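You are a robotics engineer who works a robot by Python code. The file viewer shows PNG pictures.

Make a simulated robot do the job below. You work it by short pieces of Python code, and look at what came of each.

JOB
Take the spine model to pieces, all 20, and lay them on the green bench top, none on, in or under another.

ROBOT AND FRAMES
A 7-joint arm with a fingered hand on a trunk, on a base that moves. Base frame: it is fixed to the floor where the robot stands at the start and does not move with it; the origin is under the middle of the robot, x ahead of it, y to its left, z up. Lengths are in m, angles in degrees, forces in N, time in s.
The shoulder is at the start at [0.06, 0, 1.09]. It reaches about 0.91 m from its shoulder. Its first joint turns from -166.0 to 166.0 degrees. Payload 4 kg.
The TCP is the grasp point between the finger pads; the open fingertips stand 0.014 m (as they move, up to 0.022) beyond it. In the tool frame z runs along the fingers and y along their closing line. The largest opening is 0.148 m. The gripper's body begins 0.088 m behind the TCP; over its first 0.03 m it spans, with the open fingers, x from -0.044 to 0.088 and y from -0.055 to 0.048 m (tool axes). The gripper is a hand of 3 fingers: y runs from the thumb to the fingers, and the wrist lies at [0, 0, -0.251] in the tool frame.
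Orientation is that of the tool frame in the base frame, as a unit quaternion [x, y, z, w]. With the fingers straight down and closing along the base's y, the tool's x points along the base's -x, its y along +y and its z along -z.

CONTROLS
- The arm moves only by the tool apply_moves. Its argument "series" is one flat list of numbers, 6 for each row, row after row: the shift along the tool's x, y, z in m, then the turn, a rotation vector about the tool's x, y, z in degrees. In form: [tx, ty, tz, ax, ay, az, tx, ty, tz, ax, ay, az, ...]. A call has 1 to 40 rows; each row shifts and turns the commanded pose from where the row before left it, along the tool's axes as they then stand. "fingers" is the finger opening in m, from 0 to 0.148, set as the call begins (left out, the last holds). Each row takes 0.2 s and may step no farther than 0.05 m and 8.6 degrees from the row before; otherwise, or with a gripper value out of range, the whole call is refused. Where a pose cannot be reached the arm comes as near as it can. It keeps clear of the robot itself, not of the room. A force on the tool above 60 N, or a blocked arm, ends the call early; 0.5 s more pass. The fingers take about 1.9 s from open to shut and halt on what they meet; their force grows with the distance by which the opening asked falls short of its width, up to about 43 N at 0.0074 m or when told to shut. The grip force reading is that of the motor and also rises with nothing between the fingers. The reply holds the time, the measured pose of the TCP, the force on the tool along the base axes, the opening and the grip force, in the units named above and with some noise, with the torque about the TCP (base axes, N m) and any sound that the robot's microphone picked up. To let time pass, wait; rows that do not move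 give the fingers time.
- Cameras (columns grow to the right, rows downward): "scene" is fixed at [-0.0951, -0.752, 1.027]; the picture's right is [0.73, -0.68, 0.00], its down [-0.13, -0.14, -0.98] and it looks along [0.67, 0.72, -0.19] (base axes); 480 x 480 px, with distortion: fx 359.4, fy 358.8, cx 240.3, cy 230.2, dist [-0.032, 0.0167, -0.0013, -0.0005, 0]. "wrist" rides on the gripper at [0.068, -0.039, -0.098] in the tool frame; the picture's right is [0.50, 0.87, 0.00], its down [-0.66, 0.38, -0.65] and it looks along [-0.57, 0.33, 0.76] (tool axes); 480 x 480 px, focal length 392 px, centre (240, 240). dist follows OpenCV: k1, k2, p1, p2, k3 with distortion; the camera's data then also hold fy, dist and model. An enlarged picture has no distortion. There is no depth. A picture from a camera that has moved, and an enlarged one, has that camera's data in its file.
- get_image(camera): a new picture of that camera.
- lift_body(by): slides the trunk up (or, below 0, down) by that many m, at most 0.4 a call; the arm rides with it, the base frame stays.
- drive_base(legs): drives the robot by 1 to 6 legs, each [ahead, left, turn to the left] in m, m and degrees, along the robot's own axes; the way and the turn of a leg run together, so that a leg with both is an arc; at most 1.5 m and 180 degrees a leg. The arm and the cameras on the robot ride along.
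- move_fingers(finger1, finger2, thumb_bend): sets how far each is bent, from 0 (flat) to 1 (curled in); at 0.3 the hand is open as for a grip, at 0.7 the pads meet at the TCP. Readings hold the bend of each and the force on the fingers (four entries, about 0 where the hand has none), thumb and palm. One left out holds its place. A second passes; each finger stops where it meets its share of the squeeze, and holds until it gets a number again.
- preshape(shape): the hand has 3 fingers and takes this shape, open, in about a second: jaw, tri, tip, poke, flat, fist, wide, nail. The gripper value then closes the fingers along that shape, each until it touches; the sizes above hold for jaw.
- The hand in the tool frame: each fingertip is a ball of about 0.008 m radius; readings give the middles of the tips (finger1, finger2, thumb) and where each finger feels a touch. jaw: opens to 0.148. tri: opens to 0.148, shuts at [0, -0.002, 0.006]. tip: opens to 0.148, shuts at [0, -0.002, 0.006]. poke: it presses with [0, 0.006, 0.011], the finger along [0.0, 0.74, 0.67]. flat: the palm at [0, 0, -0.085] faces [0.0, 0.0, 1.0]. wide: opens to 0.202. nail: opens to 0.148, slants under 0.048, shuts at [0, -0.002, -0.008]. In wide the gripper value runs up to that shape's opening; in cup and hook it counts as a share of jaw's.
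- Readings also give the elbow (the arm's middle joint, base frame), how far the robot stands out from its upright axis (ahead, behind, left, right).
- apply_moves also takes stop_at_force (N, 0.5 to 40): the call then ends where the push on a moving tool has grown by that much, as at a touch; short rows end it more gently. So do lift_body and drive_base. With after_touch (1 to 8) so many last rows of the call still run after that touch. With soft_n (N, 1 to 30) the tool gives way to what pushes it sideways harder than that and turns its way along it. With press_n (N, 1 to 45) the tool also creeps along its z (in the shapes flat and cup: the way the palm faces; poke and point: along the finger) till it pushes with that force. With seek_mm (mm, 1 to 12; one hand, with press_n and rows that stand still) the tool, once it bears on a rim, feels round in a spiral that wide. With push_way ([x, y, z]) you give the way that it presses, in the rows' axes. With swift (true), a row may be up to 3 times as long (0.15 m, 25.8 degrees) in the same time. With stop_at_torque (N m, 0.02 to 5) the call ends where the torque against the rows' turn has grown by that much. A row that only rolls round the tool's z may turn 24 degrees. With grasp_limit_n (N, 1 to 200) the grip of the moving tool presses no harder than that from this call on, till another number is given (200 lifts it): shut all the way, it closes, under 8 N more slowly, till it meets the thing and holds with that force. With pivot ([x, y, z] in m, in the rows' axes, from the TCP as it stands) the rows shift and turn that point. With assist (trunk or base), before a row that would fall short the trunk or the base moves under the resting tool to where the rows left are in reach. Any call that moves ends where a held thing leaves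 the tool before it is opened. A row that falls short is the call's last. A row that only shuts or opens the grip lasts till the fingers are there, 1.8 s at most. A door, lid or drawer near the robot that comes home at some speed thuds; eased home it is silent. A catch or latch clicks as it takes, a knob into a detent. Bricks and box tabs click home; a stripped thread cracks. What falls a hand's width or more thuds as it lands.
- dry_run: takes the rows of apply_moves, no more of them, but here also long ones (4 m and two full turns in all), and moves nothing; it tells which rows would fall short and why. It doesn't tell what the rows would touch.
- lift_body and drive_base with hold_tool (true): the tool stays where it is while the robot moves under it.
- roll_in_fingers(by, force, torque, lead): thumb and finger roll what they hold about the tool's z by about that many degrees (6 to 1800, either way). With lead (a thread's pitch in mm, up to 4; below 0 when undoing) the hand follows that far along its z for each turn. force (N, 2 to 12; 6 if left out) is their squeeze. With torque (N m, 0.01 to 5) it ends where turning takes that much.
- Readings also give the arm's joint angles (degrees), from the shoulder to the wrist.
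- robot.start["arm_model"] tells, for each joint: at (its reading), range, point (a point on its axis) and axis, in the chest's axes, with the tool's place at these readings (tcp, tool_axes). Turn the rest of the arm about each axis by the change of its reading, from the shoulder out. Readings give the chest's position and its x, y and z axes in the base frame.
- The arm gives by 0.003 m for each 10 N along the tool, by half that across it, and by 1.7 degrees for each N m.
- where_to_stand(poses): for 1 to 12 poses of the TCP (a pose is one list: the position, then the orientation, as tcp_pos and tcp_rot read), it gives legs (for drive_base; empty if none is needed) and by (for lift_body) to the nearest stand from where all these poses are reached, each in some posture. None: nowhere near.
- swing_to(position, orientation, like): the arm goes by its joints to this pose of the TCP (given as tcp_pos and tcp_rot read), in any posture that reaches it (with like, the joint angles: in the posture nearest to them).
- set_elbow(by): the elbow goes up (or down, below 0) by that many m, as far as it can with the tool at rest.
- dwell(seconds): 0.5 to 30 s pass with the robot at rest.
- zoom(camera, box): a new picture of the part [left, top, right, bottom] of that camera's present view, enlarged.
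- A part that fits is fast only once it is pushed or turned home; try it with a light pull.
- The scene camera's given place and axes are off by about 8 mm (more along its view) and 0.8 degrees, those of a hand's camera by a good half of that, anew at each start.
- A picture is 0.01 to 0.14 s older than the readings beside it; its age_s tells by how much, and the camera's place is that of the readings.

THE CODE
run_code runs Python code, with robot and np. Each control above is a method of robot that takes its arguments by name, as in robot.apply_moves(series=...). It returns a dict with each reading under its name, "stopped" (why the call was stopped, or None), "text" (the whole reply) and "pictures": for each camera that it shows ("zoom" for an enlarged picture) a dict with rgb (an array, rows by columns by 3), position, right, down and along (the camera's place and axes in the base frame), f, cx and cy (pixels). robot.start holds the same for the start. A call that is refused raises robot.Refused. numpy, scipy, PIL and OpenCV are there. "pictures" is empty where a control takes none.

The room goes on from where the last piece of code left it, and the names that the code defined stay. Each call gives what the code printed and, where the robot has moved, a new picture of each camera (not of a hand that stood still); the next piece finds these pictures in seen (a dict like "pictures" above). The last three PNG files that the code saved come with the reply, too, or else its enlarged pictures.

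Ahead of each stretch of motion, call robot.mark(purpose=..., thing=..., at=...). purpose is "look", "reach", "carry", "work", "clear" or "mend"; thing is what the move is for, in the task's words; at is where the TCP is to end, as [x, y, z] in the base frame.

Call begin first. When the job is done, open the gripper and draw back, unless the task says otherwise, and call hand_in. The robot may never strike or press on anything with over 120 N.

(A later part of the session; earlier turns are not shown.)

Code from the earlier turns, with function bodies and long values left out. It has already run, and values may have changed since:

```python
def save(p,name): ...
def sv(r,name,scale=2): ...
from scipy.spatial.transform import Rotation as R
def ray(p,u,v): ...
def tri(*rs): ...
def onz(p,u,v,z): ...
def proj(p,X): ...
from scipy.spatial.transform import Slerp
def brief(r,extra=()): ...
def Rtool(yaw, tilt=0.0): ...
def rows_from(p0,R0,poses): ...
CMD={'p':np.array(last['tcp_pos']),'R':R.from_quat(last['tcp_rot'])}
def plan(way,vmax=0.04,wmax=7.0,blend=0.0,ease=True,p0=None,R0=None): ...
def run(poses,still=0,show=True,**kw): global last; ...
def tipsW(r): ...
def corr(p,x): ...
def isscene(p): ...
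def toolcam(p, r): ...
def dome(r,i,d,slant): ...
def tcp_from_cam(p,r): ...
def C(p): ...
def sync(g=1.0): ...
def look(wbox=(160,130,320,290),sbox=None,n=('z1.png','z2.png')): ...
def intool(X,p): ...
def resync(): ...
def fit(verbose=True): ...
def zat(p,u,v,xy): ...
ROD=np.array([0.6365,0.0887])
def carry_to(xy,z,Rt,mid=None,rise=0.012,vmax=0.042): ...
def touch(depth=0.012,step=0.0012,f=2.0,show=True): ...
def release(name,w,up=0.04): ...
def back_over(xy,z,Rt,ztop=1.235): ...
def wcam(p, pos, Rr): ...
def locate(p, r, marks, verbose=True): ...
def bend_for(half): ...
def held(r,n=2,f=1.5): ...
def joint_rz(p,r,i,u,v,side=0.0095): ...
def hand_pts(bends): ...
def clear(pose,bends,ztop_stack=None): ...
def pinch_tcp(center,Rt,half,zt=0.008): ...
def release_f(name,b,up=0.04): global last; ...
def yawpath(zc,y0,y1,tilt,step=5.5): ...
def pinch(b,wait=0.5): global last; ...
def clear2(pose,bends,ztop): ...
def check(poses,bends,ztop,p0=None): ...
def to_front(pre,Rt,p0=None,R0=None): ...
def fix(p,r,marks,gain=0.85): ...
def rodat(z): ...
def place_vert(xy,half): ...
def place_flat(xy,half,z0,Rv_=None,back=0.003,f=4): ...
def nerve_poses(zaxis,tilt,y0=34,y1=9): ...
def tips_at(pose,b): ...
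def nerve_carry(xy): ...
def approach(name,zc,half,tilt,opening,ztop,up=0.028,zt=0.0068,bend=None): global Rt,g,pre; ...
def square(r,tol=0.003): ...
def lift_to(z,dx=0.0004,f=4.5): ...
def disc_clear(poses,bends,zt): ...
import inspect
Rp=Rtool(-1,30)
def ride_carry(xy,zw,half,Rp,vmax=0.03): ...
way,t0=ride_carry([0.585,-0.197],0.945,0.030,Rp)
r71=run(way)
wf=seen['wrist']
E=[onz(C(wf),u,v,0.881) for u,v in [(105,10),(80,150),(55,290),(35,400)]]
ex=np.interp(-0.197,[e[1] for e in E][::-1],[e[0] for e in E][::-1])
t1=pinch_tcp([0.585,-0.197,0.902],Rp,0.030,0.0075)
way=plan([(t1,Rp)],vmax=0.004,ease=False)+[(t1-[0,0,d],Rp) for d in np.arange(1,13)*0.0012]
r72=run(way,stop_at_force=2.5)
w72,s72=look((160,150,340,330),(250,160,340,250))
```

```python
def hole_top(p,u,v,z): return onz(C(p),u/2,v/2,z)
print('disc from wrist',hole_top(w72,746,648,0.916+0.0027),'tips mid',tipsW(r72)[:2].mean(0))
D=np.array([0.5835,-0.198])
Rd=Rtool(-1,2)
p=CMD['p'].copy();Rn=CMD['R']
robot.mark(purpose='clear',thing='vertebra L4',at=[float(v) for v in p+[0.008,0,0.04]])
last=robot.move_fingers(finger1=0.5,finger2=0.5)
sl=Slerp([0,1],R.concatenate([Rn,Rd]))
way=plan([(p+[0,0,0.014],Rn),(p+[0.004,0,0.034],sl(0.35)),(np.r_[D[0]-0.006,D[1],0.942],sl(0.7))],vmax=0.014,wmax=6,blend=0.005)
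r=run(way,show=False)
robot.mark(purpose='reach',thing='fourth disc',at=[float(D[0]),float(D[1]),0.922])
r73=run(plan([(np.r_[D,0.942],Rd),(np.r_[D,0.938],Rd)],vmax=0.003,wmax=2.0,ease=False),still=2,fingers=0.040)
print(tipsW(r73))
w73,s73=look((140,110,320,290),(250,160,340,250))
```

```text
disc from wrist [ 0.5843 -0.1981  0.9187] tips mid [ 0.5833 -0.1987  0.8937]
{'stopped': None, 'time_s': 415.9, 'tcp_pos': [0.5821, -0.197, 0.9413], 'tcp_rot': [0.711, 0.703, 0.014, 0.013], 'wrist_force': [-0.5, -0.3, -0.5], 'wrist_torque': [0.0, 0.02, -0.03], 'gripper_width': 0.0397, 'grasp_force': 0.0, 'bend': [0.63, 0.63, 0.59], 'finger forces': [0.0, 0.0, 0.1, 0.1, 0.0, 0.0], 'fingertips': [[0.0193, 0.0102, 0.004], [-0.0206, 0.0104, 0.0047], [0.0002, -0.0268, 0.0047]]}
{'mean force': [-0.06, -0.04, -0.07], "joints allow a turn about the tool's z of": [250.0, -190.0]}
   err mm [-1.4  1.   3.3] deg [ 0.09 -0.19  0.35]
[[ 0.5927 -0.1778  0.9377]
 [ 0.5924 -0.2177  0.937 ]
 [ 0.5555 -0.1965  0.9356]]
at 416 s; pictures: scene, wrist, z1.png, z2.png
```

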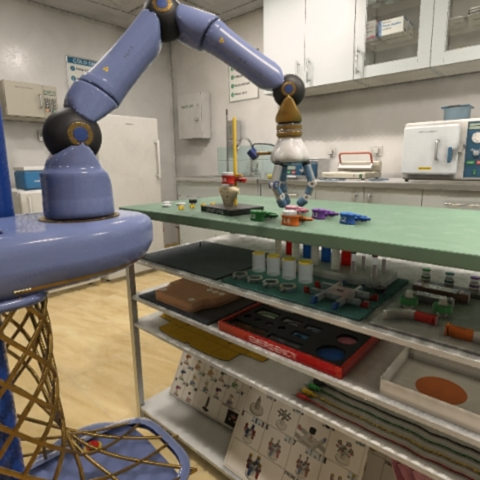

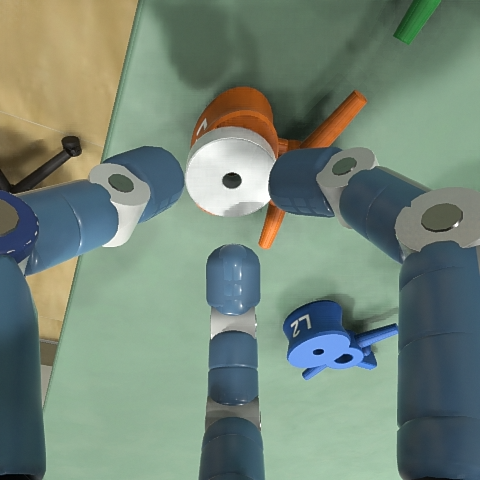

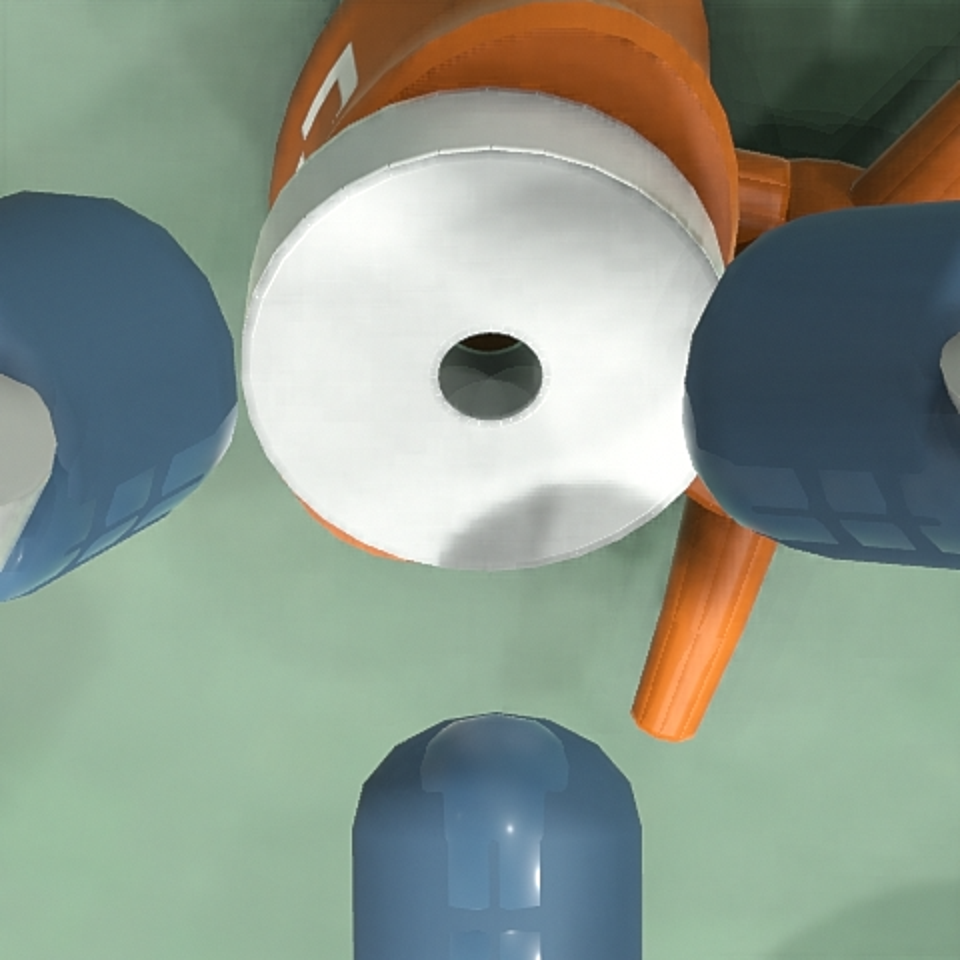

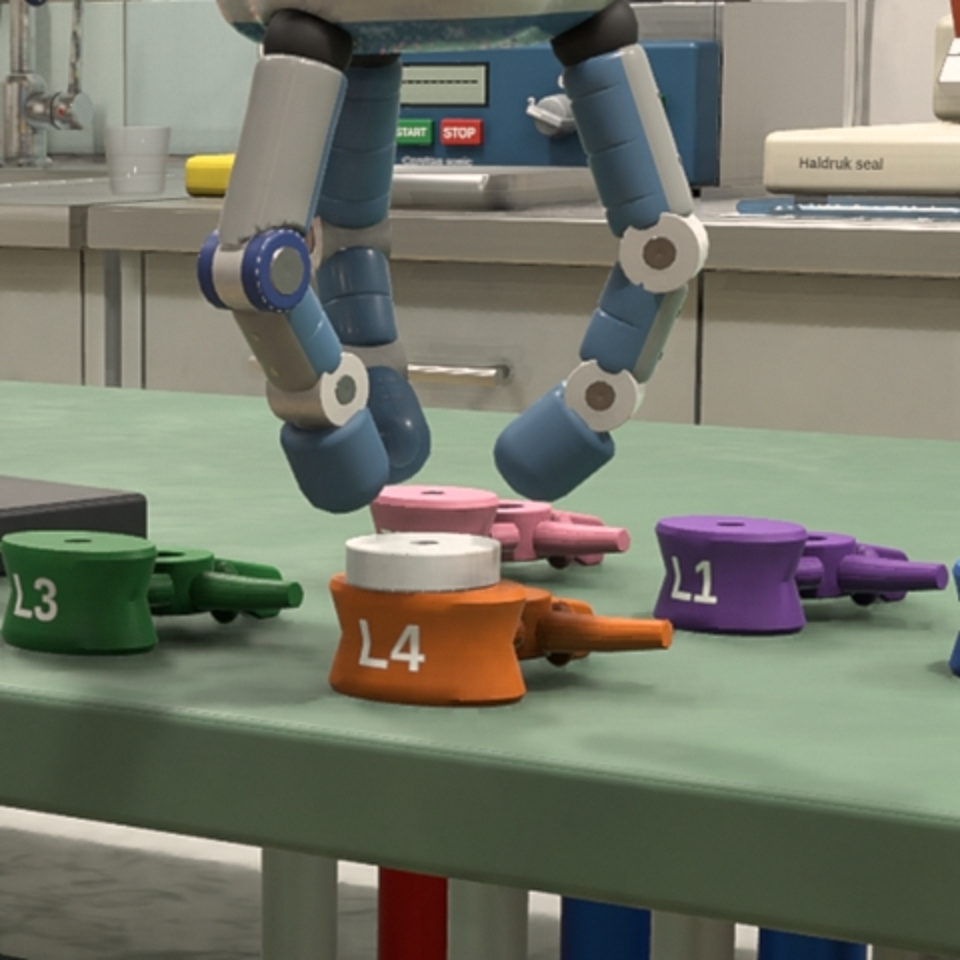

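```python
r=robot.get_image(camera='wrist');brief(r)
w,s=look((140,110,320,290),(270,185,320,235))
print(onz(C(w73),491/2,376/2,0.916+0.0027), tcp_from_cam(w73,r73), tcp_from_cam(w,r73))
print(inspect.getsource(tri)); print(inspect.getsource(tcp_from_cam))
print(tri([(C(w73),491/2,376/2),(C(s73),425/2,542/2)]) )
```

```text
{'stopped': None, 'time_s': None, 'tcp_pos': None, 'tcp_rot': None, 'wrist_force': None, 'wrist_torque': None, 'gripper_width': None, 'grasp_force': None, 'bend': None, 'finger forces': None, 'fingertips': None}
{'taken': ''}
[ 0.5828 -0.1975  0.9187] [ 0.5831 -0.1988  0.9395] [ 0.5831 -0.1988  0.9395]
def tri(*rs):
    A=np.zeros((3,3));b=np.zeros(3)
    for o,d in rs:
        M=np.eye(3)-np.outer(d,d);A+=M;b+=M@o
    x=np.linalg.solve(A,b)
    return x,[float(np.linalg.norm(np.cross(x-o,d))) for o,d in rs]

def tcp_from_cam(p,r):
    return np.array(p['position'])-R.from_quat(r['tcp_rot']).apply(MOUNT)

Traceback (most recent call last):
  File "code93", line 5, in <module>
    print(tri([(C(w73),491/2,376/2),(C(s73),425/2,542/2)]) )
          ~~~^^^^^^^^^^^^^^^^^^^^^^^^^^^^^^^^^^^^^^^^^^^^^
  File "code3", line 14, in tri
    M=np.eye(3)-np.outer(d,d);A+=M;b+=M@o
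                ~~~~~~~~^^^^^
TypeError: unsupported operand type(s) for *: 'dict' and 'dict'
at 416 s; pictures: z1.png, z2.png
```

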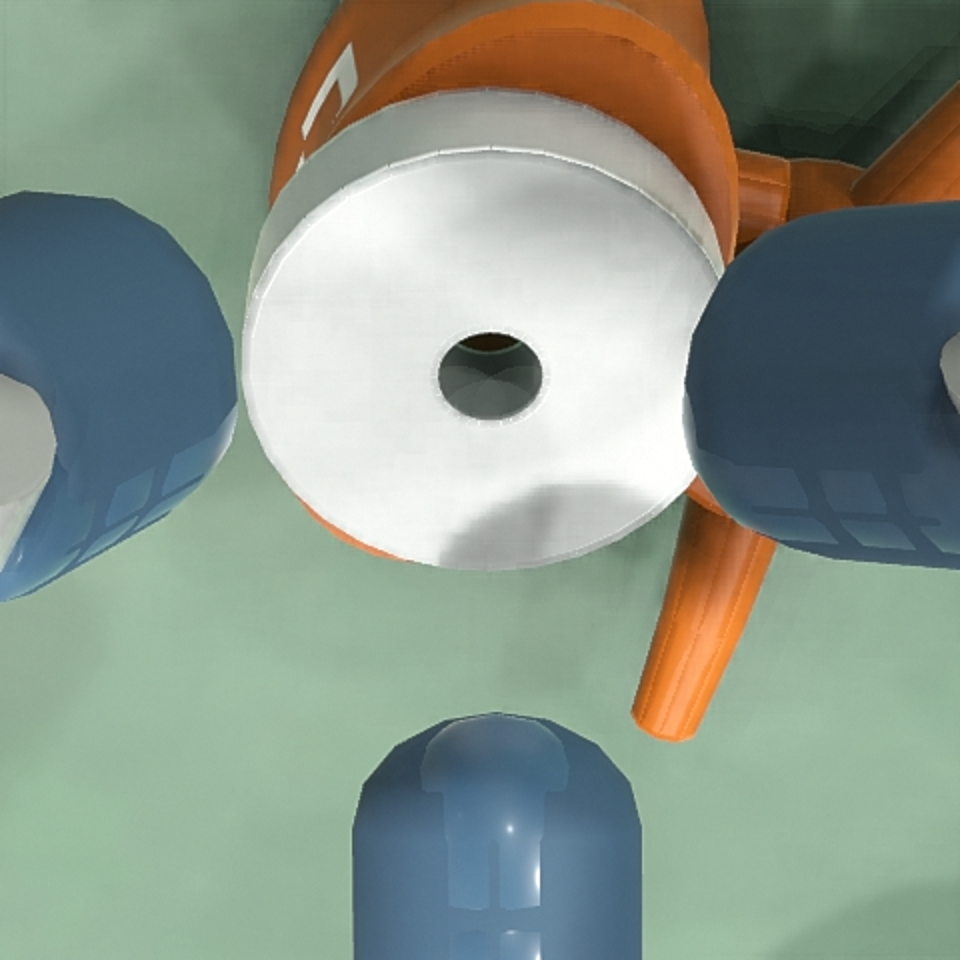

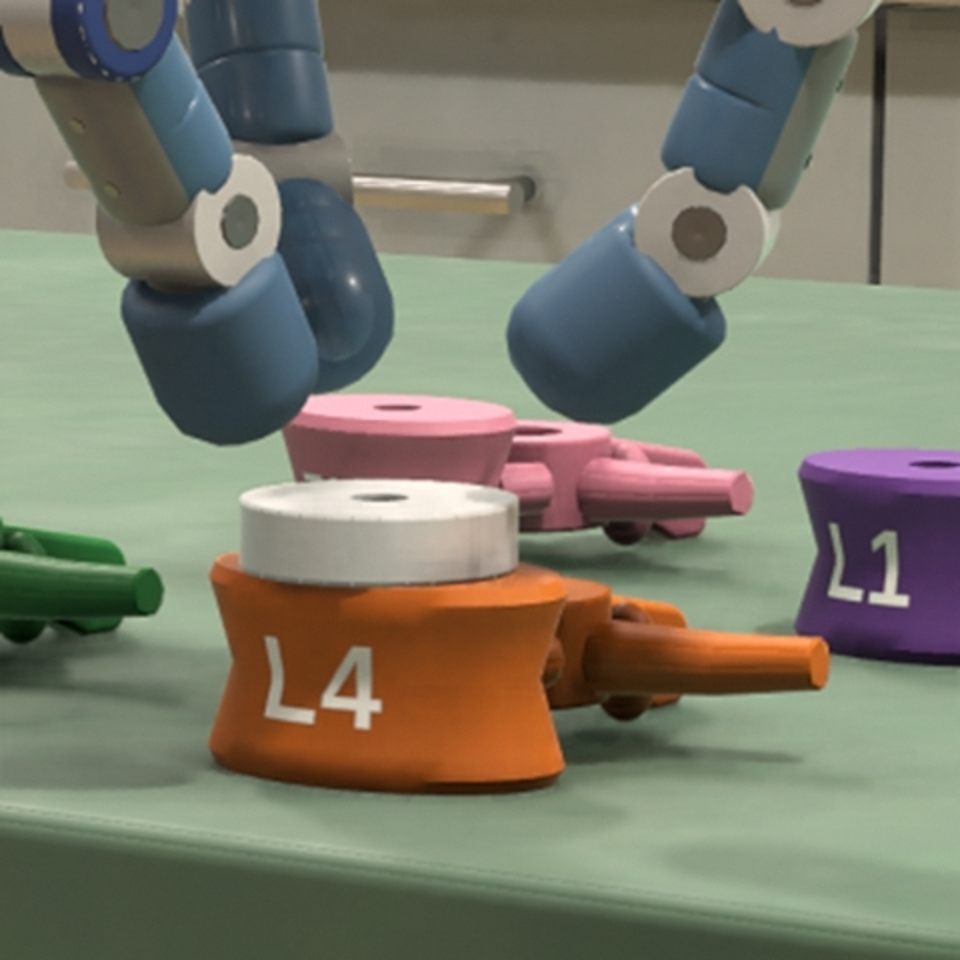

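```python
p=CMD['p'].copy()
tgt=p+[0.0003,0.0008,-0.0175]
way=[(p+(tgt-p)*t,Rd) for t in (0.03,0.1,0.25,0.45,0.65,0.85,1.0)]
r74=run(way,still=1,fingers=0.044,stop_at_force=2)
print(tipsW(r74))
w74,s74=look((140,130,320,310),(270,185,320,235))
```

```text
{'stopped': None, 'time_s': 417.8, 'tcp_pos': [0.5838, -0.1967, 0.9212], 'tcp_rot': [0.711, 0.703, 0.014, 0.013], 'wrist_force': [0.4, -1.3, 0.4], 'wrist_torque': [-0.02, 0.04, -0.01], 'gripper_width': 0.0439, 'grasp_force': 0.1, 'bend': [0.58, 0.58, 0.58], 'finger forces': [0.1, 0.1, 0.0, 0.1, 0.0, 0.0], 'fingertips': [[0.0256, 0.0146, 0.0062], [-0.0257, 0.0146, 0.0058], [0.0, -0.0295, 0.0065]]}
{"joints allow a turn about the tool's z of": [250.0, -190.0]}
   err mm [0.  0.5 0.7] deg [ 0.09 -0.19  0.35]
[[ 0.5989 -0.1713  0.9156]
 [ 0.5983 -0.2226  0.9159]
 [ 0.5546 -0.1964  0.9136]]
at 418 s; pictures: scene, wrist, z1.png, z2.png
```

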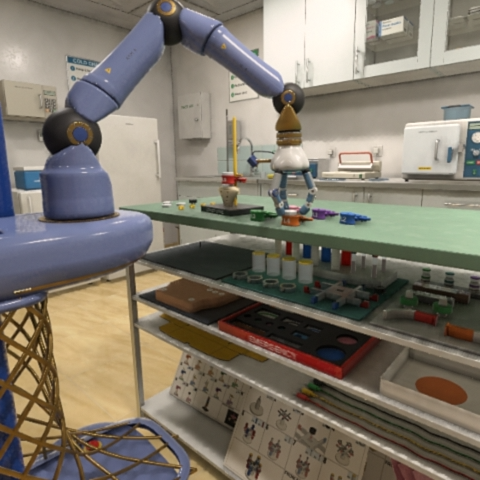

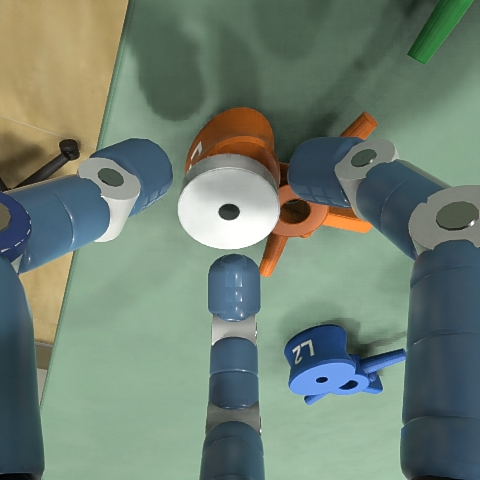

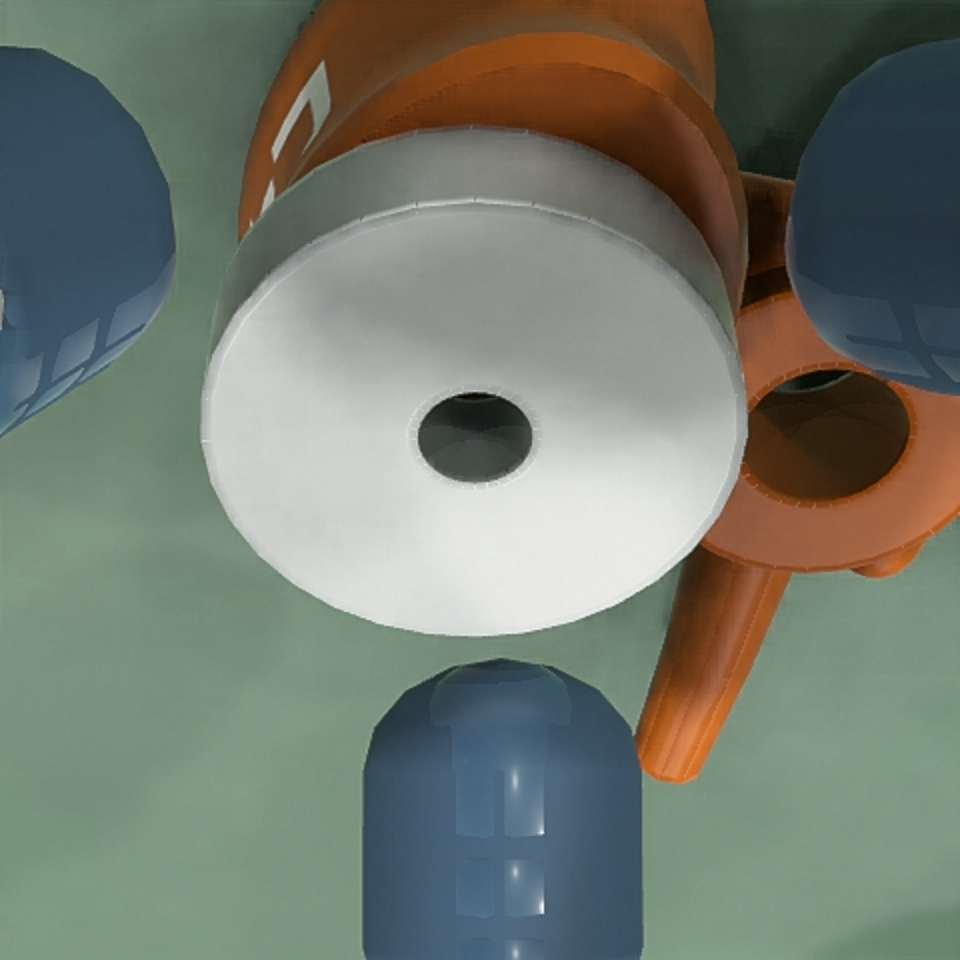

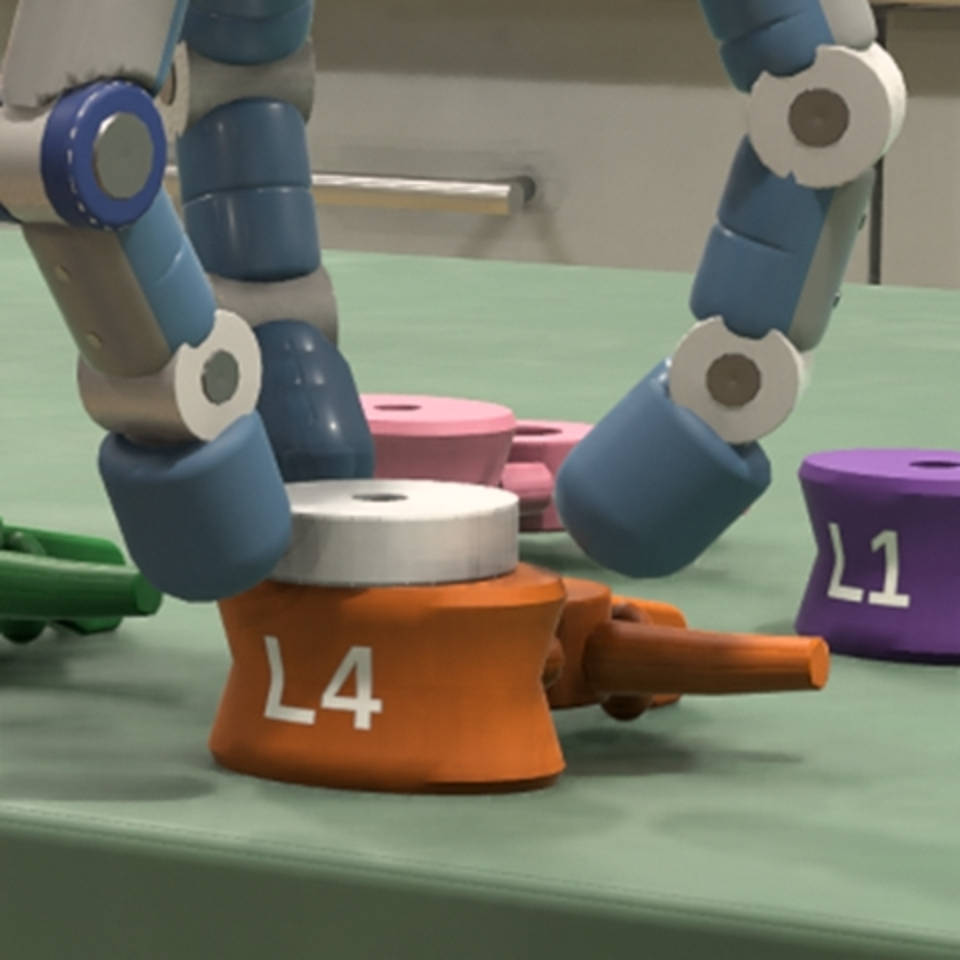

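```python
r75=run([],still=3,fingers=0.0,grasp_limit_n=8)
w75,s75=look((140,130,320,310),(270,185,320,235))
```

```text
{'stopped': None, 'time_s': 419.4, 'tcp_pos': [0.5837, -0.1967, 0.9213], 'tcp_rot': [0.711, 0.703, 0.014, 0.013], 'wrist_force': [0.2, -0.4, -0.5], 'wrist_torque': [-0.02, -0.03, 0.0], 'gripper_width': 0.0321, 'grasp_force': 7.6, 'bend': [0.62, 0.63, 0.61], 'finger forces': [7.0, 7.2, 0.0, 0.1, 7.2, 0.1], 'fingertips': [[0.0202, 0.0116, 0.0049], [-0.0188, 0.0107, 0.0061], [-0.0011, -0.023, 0.005]]}
{'mean force': [-0.17, 0.05, -0.11], 'touch': [[0.016, 0.0085, 0.0069], [-0.0143, 0.0078, 0.0061], [0.0008, -0.0184, 0.0057]], "joints allow a turn about the tool's z of": [250.0, -190.0]}
   err mm [-0.1  0.5  0.8] deg [ 0.09 -0.19  0.35]
at 419 s; pictures: scene, wrist, z1.png, z2.png
```

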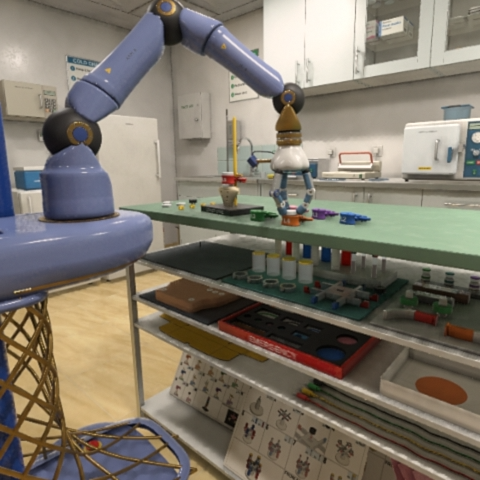

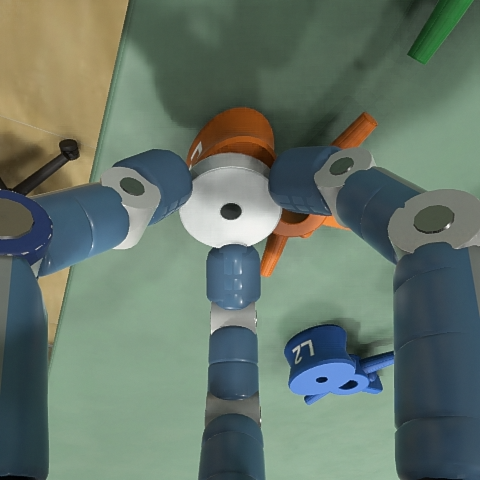

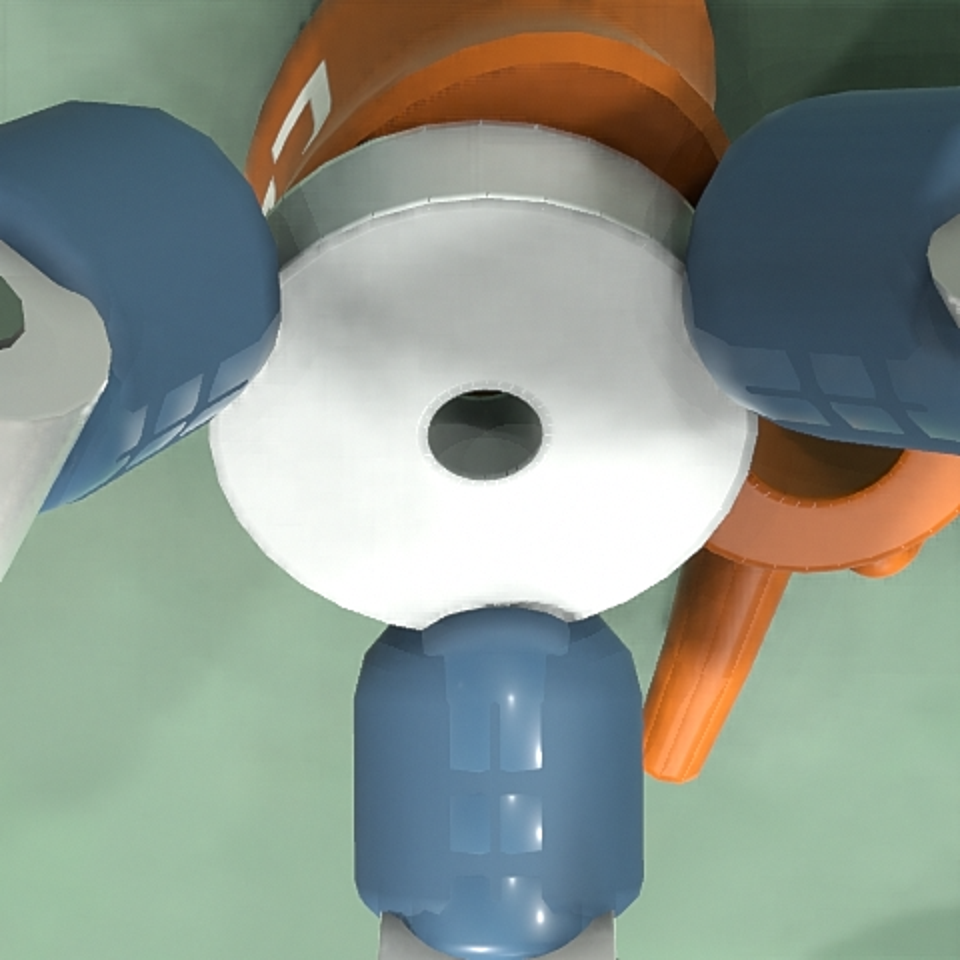

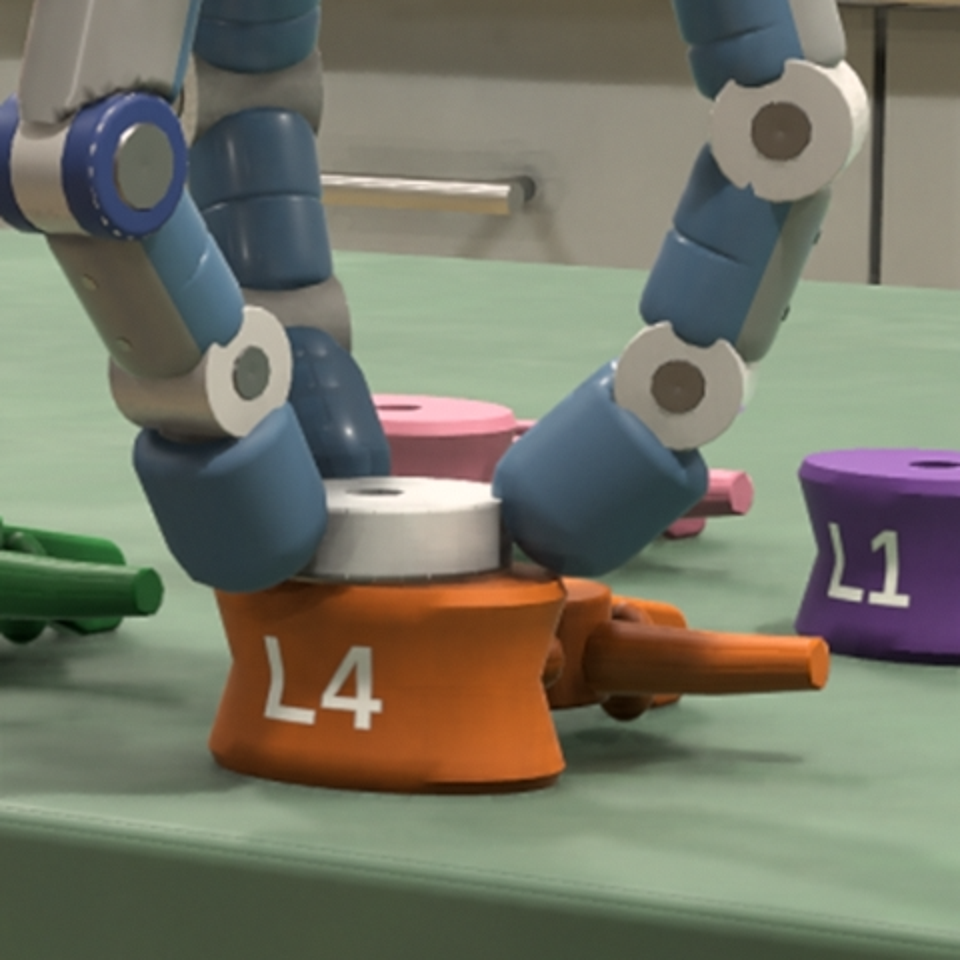

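```python
R55=Rtool(57,0);p=CMD['p'].copy();sl=Slerp([0,1],R.concatenate([CMD['R'],R55]))
S=np.array([0.555,-0.025])
robot.mark(purpose='carry',thing='fourth disc',at=[0.555,-0.025,0.895])
way=plan([(p+[0,0,0.012],CMD['R']),(p+[-0.004,0.02,0.032],sl(0.15)),([0.557,-0.05,0.953],sl(0.92)),(np.r_[S,0.935],R55),(np.r_[S,0.915],R55)],vmax=0.022,wmax=7,blend=0.008)
print(len(way));check(way,(0.62,)*3,1.005)
r=run(way)
if held(r):
    t1=np.r_[S,0.901]
    r76=run(plan([(t1,R55)],vmax=0.0035,ease=False)+[(t1-[0,0,d],R55) for d in np.arange(1,10)*0.0011],stop_at_force=2)
w76,s76=look((140,130,320,310),(220,185,290,255))
```

```text
12
clear mm {'rod': (86.9, 'wrist', 10), 'cord': (100.4, 'palm', 10), 'body': (73.9, 'palm', 11), 'proc': (142.7, 'palm', 11), 'sacrum': (71.4, 'palm', 11), 'plate': (26.7, 'f2_2', 11), 'table': (19.0, '', 11)}
{'stopped': None, 'time_s': 422.4, 'tcp_pos': [0.5533, -0.0232, 0.9182], 'tcp_rot': [0.282, 0.959, 0.002, -0.001], 'wrist_force': [0.5, -0.1, 0.0], 'wrist_torque': [-0.04, 0.02, 0.01], 'gripper_width': 0.0323, 'grasp_force': 8.2, 'bend': [0.62, 0.63, 0.61], 'finger forces': [6.3, 6.6, 0.1, 0.0, 7.5, 0.1], 'fingertips': [[0.0202, 0.0116, 0.0049], [-0.0187, 0.0106, 0.0048], [0.0003, -0.0232, 0.0046]]}
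{'touch': [[0.016, 0.0075, 0.0069], [-0.0143, 0.008, 0.006], [0.0013, -0.0178, 0.0059]], "joints allow a turn about the tool's z of": [300.0, -160.0]}
   err mm [-1.7  1.8  3.2] deg [0.25 0.04 0.23]
{'stopped': "stopped in row 14: the force on the tool changed by as much as was asked; the commanded pose now lies on the row's line, as far along as the tool got", 'time_s': 425.8, 'tcp_pos': [0.5532, -0.0236, 0.8956], 'tcp_rot': [0.283, 0.959, 0.004, -0.001], 'wrist_force': [0.7, 0.0, 2.5], 'wrist_torque': [0.05, -0.02, -0.04], 'gripper_width': 0.0321, 'grasp_force': 7.8, 'bend': [0.63, 0.63, 0.61], 'finger forces': [7.0, 6.5, 0.1, 0.0, 7.6, 0.1], 'fingertips': [[0.0202, 0.0116, 0.0049], [-0.019, 0.0101, 0.006], [0.0002, -0.0235, 0.0061]]}
{'touch': [[0.0162, 0.0073, 0.0073], [-0.0136, 0.0071, 0.006], [0.001, -0.0194, 0.0059]], "joints allow a turn about the tool's z of": [300.0, -160.0], 'stopped in row 14': "the force on the tool changed by as much as was asked; the commanded pose now lies on the row's line, as far along as the tool got"}
   err mm [-1.8  1.4  4.5] deg [ 0.47 -0.02  0.12]
at 426 s; pictures: scene, wrist, z1.png, z2.png
```

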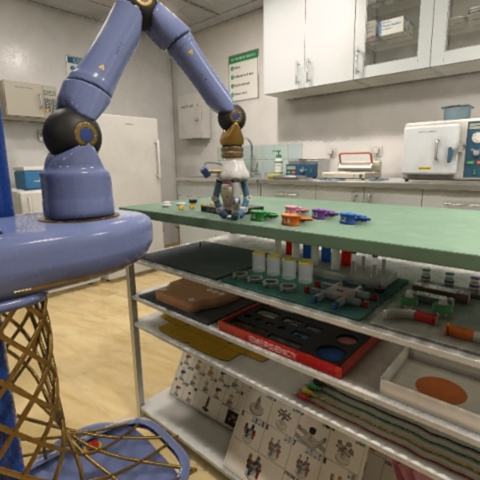

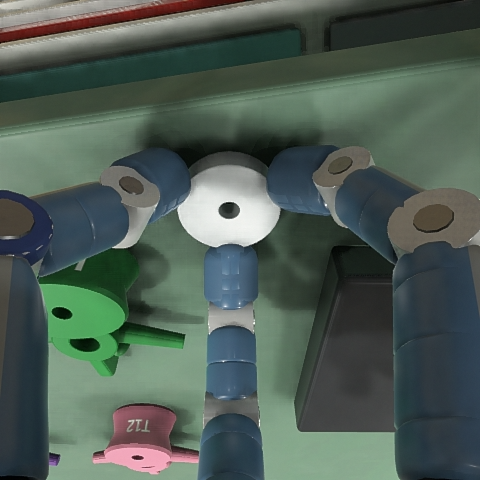

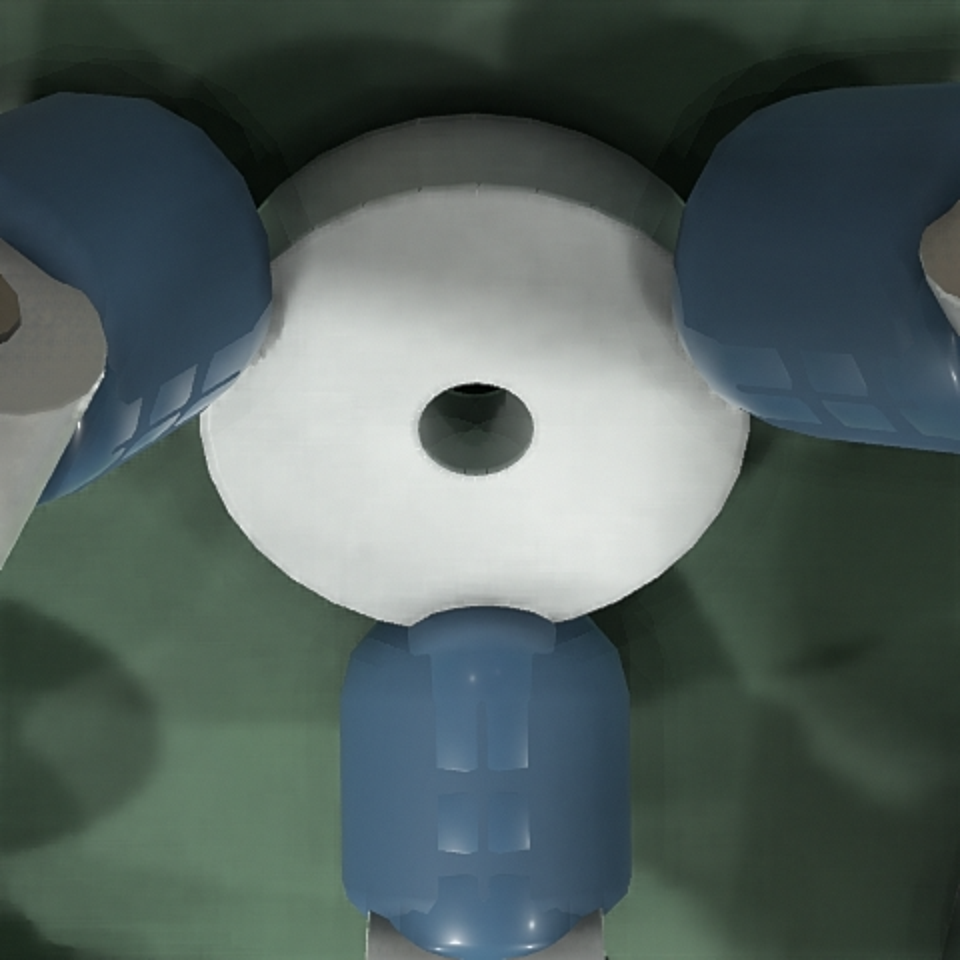

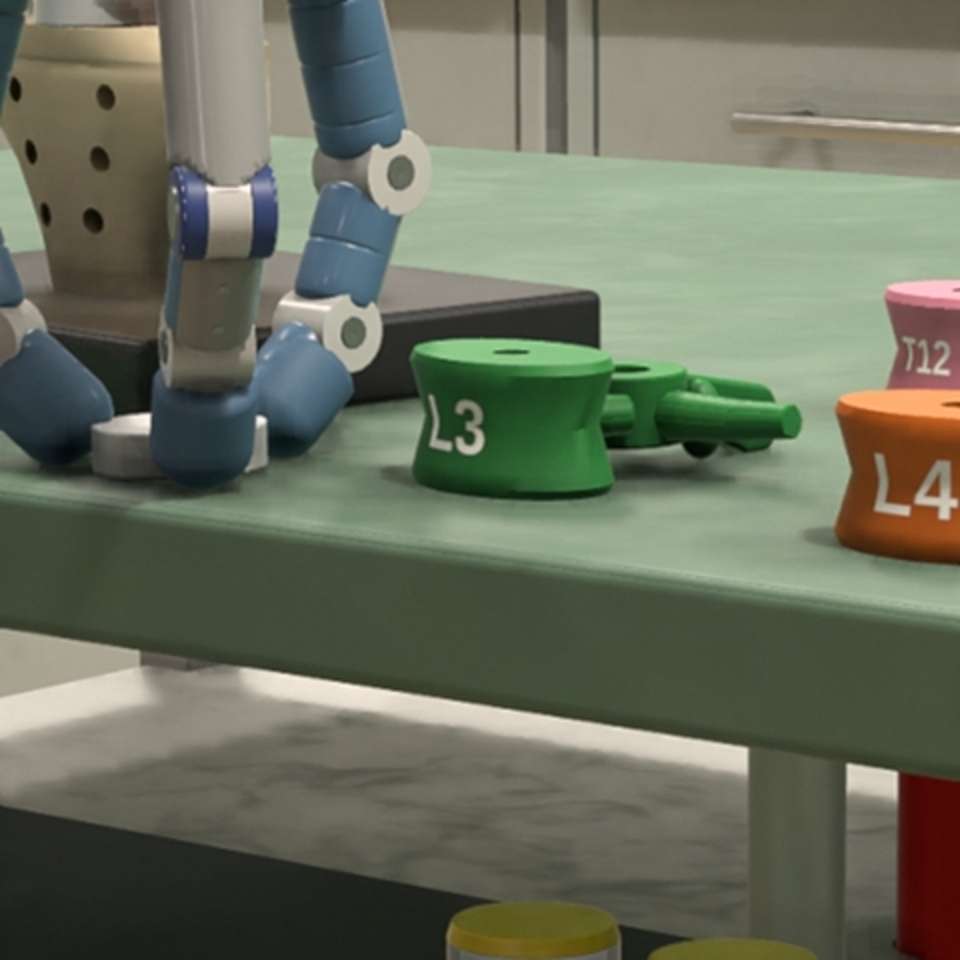

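```python
NP=nerve_poses(0.9945,44.5);NP[0]=(NP[0][0]+[0,0.0015,0],NP[0][1]);A=NP[0]
pre=A[0]+[-0.068,-0.001,0.024]
B=(0.565,0.565,0.30)
p=CMD['p'].copy();Rn=CMD['R'];sl=Slerp([0,1],R.concatenate([Rn,A[1]]))
way1=plan([(p+[0,0,0.008],Rn),(p+[0,0.003,0.04],sl(0.05)),([0.555,0.02,0.985],sl(0.4)),(pre+[-0.02,-0.012,0.004],sl(0.9)),(pre,A[1])],blend=0.012,vmax=0.03,wmax=6.5)
print(len(way1));check(way1,B,1.005)
ov=A[0]+[-0.004,-0.001,0.016]
way2=plan([(ov,A[1])],vmax=0.0055,ease=False,p0=pre,R0=A[1])
check(way2,B,1.005,(pre,A[1]))
check(NP,B,1.005,(ov,A[1]))
print(robot.dry_run(series=rows_from(CMD['p'],CMD['R'],way1+way2))['text'][:300])
# same check as it was for the fourth nerve
N4=nerve_poses(1.0295,44.5);N4[0]=(N4[0][0]+[0,0.0015,0],N4[0][1])
check([(N4[0][0]+[-0.004,-0.001,0.016],A[1])]+N4,B,1.04,(N4[0][0]+[-0.068,-0.001,0.024],A[1]))
for q in NP: print(q[0]+q[1].apply([0,-0.086,0.005]))
```

```text
10
clear mm {'rod': (17.6, 'f2_2tip', 9), 'cord': (37.9, 'f2_2tip', 9), 'body': (10.7, 'f2_2tip', 9), 'proc': (111.4, 'f2_2tip', 9), 'sacrum': (53.7, 'f2_2tip', 9), 'plate': (16.7, 'f2_1', 0), 'table': (3.5, '', 0)}
clear mm {'rod': (10.9, 'f2_2tip', 3), 'cord': (6.7, 'f2_2tip', 8), 'body': (2.0, 'f1_2tip', 10), 'proc': (0.7, 'f2_2tip', 11), 'sacrum': (10.4, 'th_2tip', 11), 'plate': (36.7, 'th_2tip', 11), 'table': (55.7, '', 11)}
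clear mm {'rod': (5.1, 'palm', 3), 'cord': (13.7, 'f2_2tip', 0), 'body': (-1.1, 'f1_2', 0), 'proc': (-26.0, 'f2_2tip', 3), 'sacrum': (4.5, 'th_2tip', 0), 'plate': (20.7, 'th_2tip', 0), 'table': (39.7, '', 0)}
every row is in reach
fingertips at the last pose, as now bent (base frame): [[0.651, 0.104, 1.011], [0.673, 0.072, 1.009], [0.642, 0.074, 0.985]]
clear mm {'rod': (5.1, 'palm', 4), 'cord': (7.2, 'f2_2tip', 0), 'body': (-1.1, 'f1_2', 1), 'proc': (-26.0, 'f2_2tip', 4), 'sacrum': (5.0, 'th_2tip', 1), 'plate': (55.7, 'th_2tip', 1), 'table': (74.7, '', 1)}
[0.6084 0.0498 0.9273]
[0.6034 0.0569 0.9273]
[0.5998 0.0662 0.9273]
[0.5975 0.0758 0.9285]
[0.5975 0.0758 0.9335]
at 426 s; pictures: scene, wrist
```

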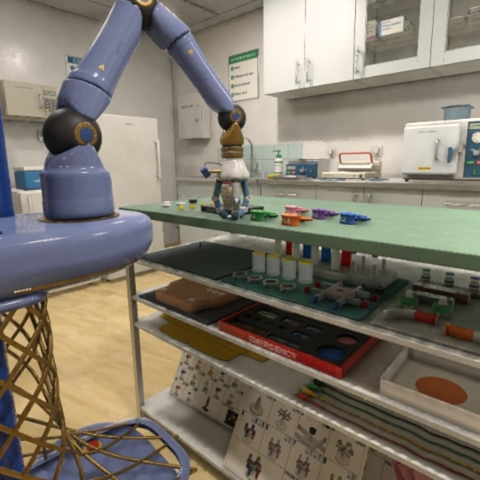

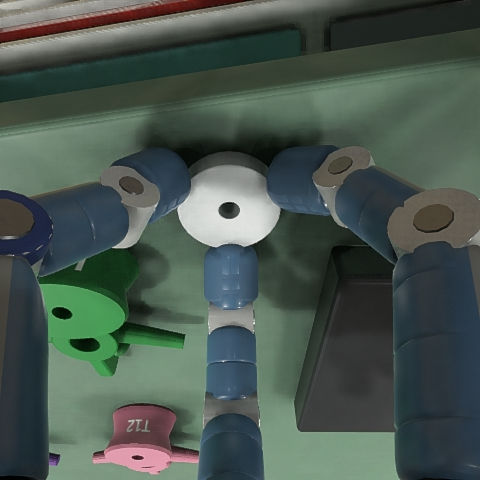

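```python
robot.mark(purpose='clear',thing='fourth disc',at=[float(v) for v in p+[0,0,0.04]])
last=robot.move_fingers(finger1=B[0],finger2=B[1],thumb_bend=B[2])
robot.mark(purpose='reach',thing='fifth nerve',at=[float(v) for v in NP[-1][0]])
r=run(way1,show=True,grasp_limit_n=16)
if not r['stopped']:
    r77=run(way2,still=1,stop_at_force=2.5)
w77,s77=look((160,130,320,290),(190,130,290,230))
```

```text
{'stopped': None, 'time_s': 429.5, 'tcp_pos': [0.5858, 0.0802, 1.0149], 'tcp_rot': [0.436, 0.818, 0.329, 0.178], 'wrist_force': [-0.4, -0.7, -0.5], 'wrist_torque': [-0.01, 0.01, -0.01], 'gripper_width': 0.0932, 'grasp_force': 0.1, 'bend': [0.56, 0.56, 0.3], 'finger forces': [0.1, 0.1, 0.1, 0.1, 0.0, 0.0], 'fingertips': [[0.029, 0.0162, 0.0057], [-0.0285, 0.0168, 0.0054], [-0.0004, -0.087, 0.0034]]}
{"joints allow a turn about the tool's z of": [290.0, -50.0]}
   err mm [-2.5 -0.9 -0.2] deg [-0.51  0.32 -0.22]
{'stopped': None, 'time_s': 432.5, 'tcp_pos': [0.6528, 0.0815, 1.0065], 'tcp_rot': [0.435, 0.818, 0.331, 0.179], 'wrist_force': [-0.5, 0.7, -0.6], 'wrist_torque': [-0.02, -0.01, 0.0], 'gripper_width': 0.0931, 'grasp_force': 0.0, 'bend': [0.56, 0.56, 0.3], 'finger forces': [0.0, 0.0, 0.0, 0.0, 0.0, 0.0], 'fingertips': [[0.029, 0.0162, 0.0057], [-0.0285, 0.0168, 0.0054], [0.0009, -0.0871, 0.005]]}
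{"joints allow a turn about the tool's z of": [290.0, -50.0]}
   err mm [ 0.5  0.4 -0.6] deg [-0.39  0.08 -0.12]
at 432 s; pictures: scene, wrist, z1.png, z2.png
```

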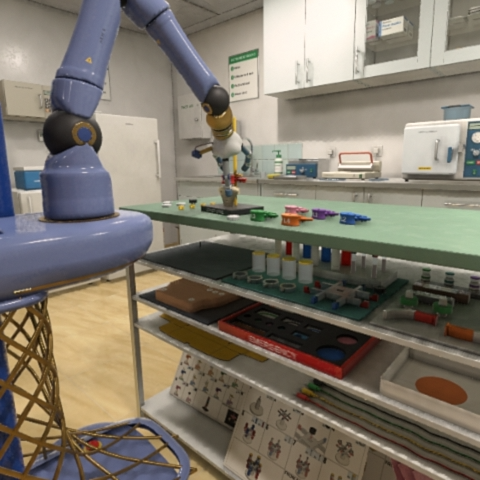

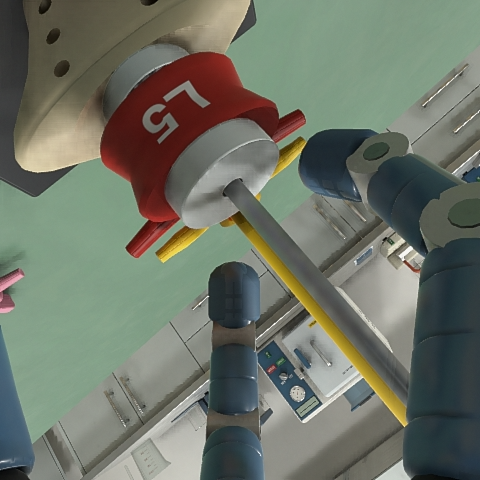

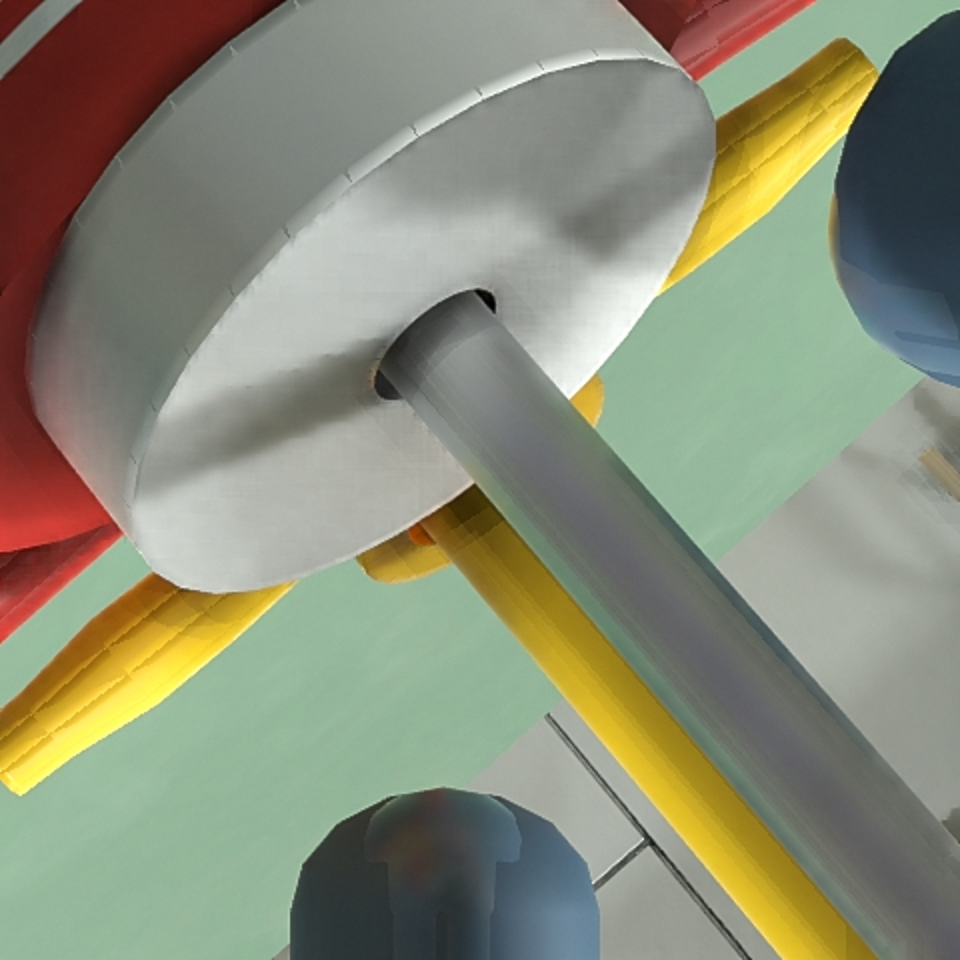

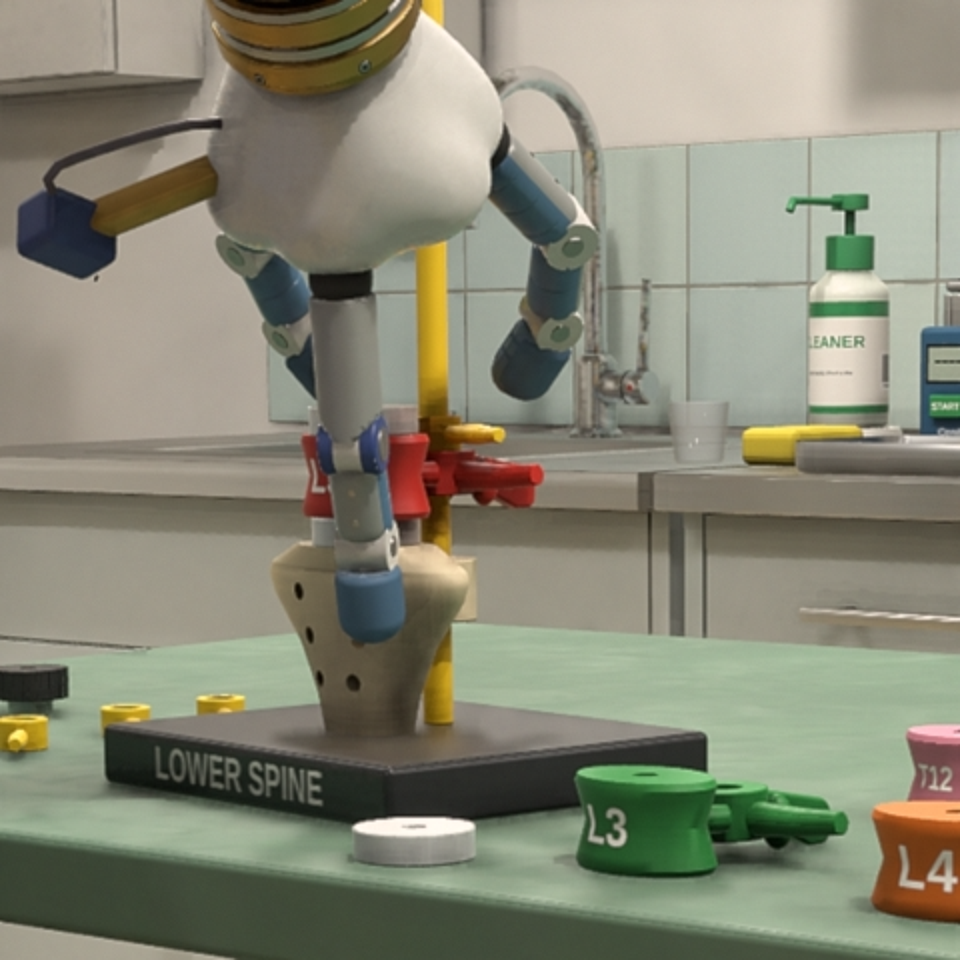

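```python
fix(w77,r77,[(rodat(1.0045),431,332)],0.7)
way=plan([A],vmax=0.004,ease=False)+plan(NP[1:],vmax=0.004,wmax=4.5,ease=False,p0=A[0],R0=A[1])
r78=run(way,still=1,stop_at_force=2.5)
print(tipsW(r78))
w78,s78=look((160,130,320,290),(190,130,290,230))
```

```text
tcp [0.6534 0.0816 1.008 ] shift [0.5917 0.5536 1.3127] res [0.4 0.2]
e [1.1881 0.4163 0.1218]
{'stopped': None, 'time_s': 435.4, 'tcp_pos': [0.6527, 0.0865, 0.996], 'tcp_rot': [0.599, 0.705, 0.287, 0.248], 'wrist_force': [0.4, -0.1, -0.5], 'wrist_torque': [-0.03, -0.01, -0.01], 'gripper_width': 0.0931, 'grasp_force': 0.1, 'bend': [0.56, 0.56, 0.3], 'finger forces': [0.1, 0.0, 0.1, 0.0, 0.0, 0.0], 'fingertips': [[0.029, 0.0162, 0.0057], [-0.0285, 0.0168, 0.0054], [0.0009, -0.0871, 0.005]]}
{"joints allow a turn about the tool's z of": [340.0, -120.0]}
   err mm [-2.   1.6 -1.3] deg [-0.32 -0.14  0.16]
[[0.6634 0.1176 1.0031]
 [0.6728 0.0609 1.0041]
 [0.5948 0.0777 0.9313]]
at 435 s; pictures: scene, wrist, z1.png, z2.png
```

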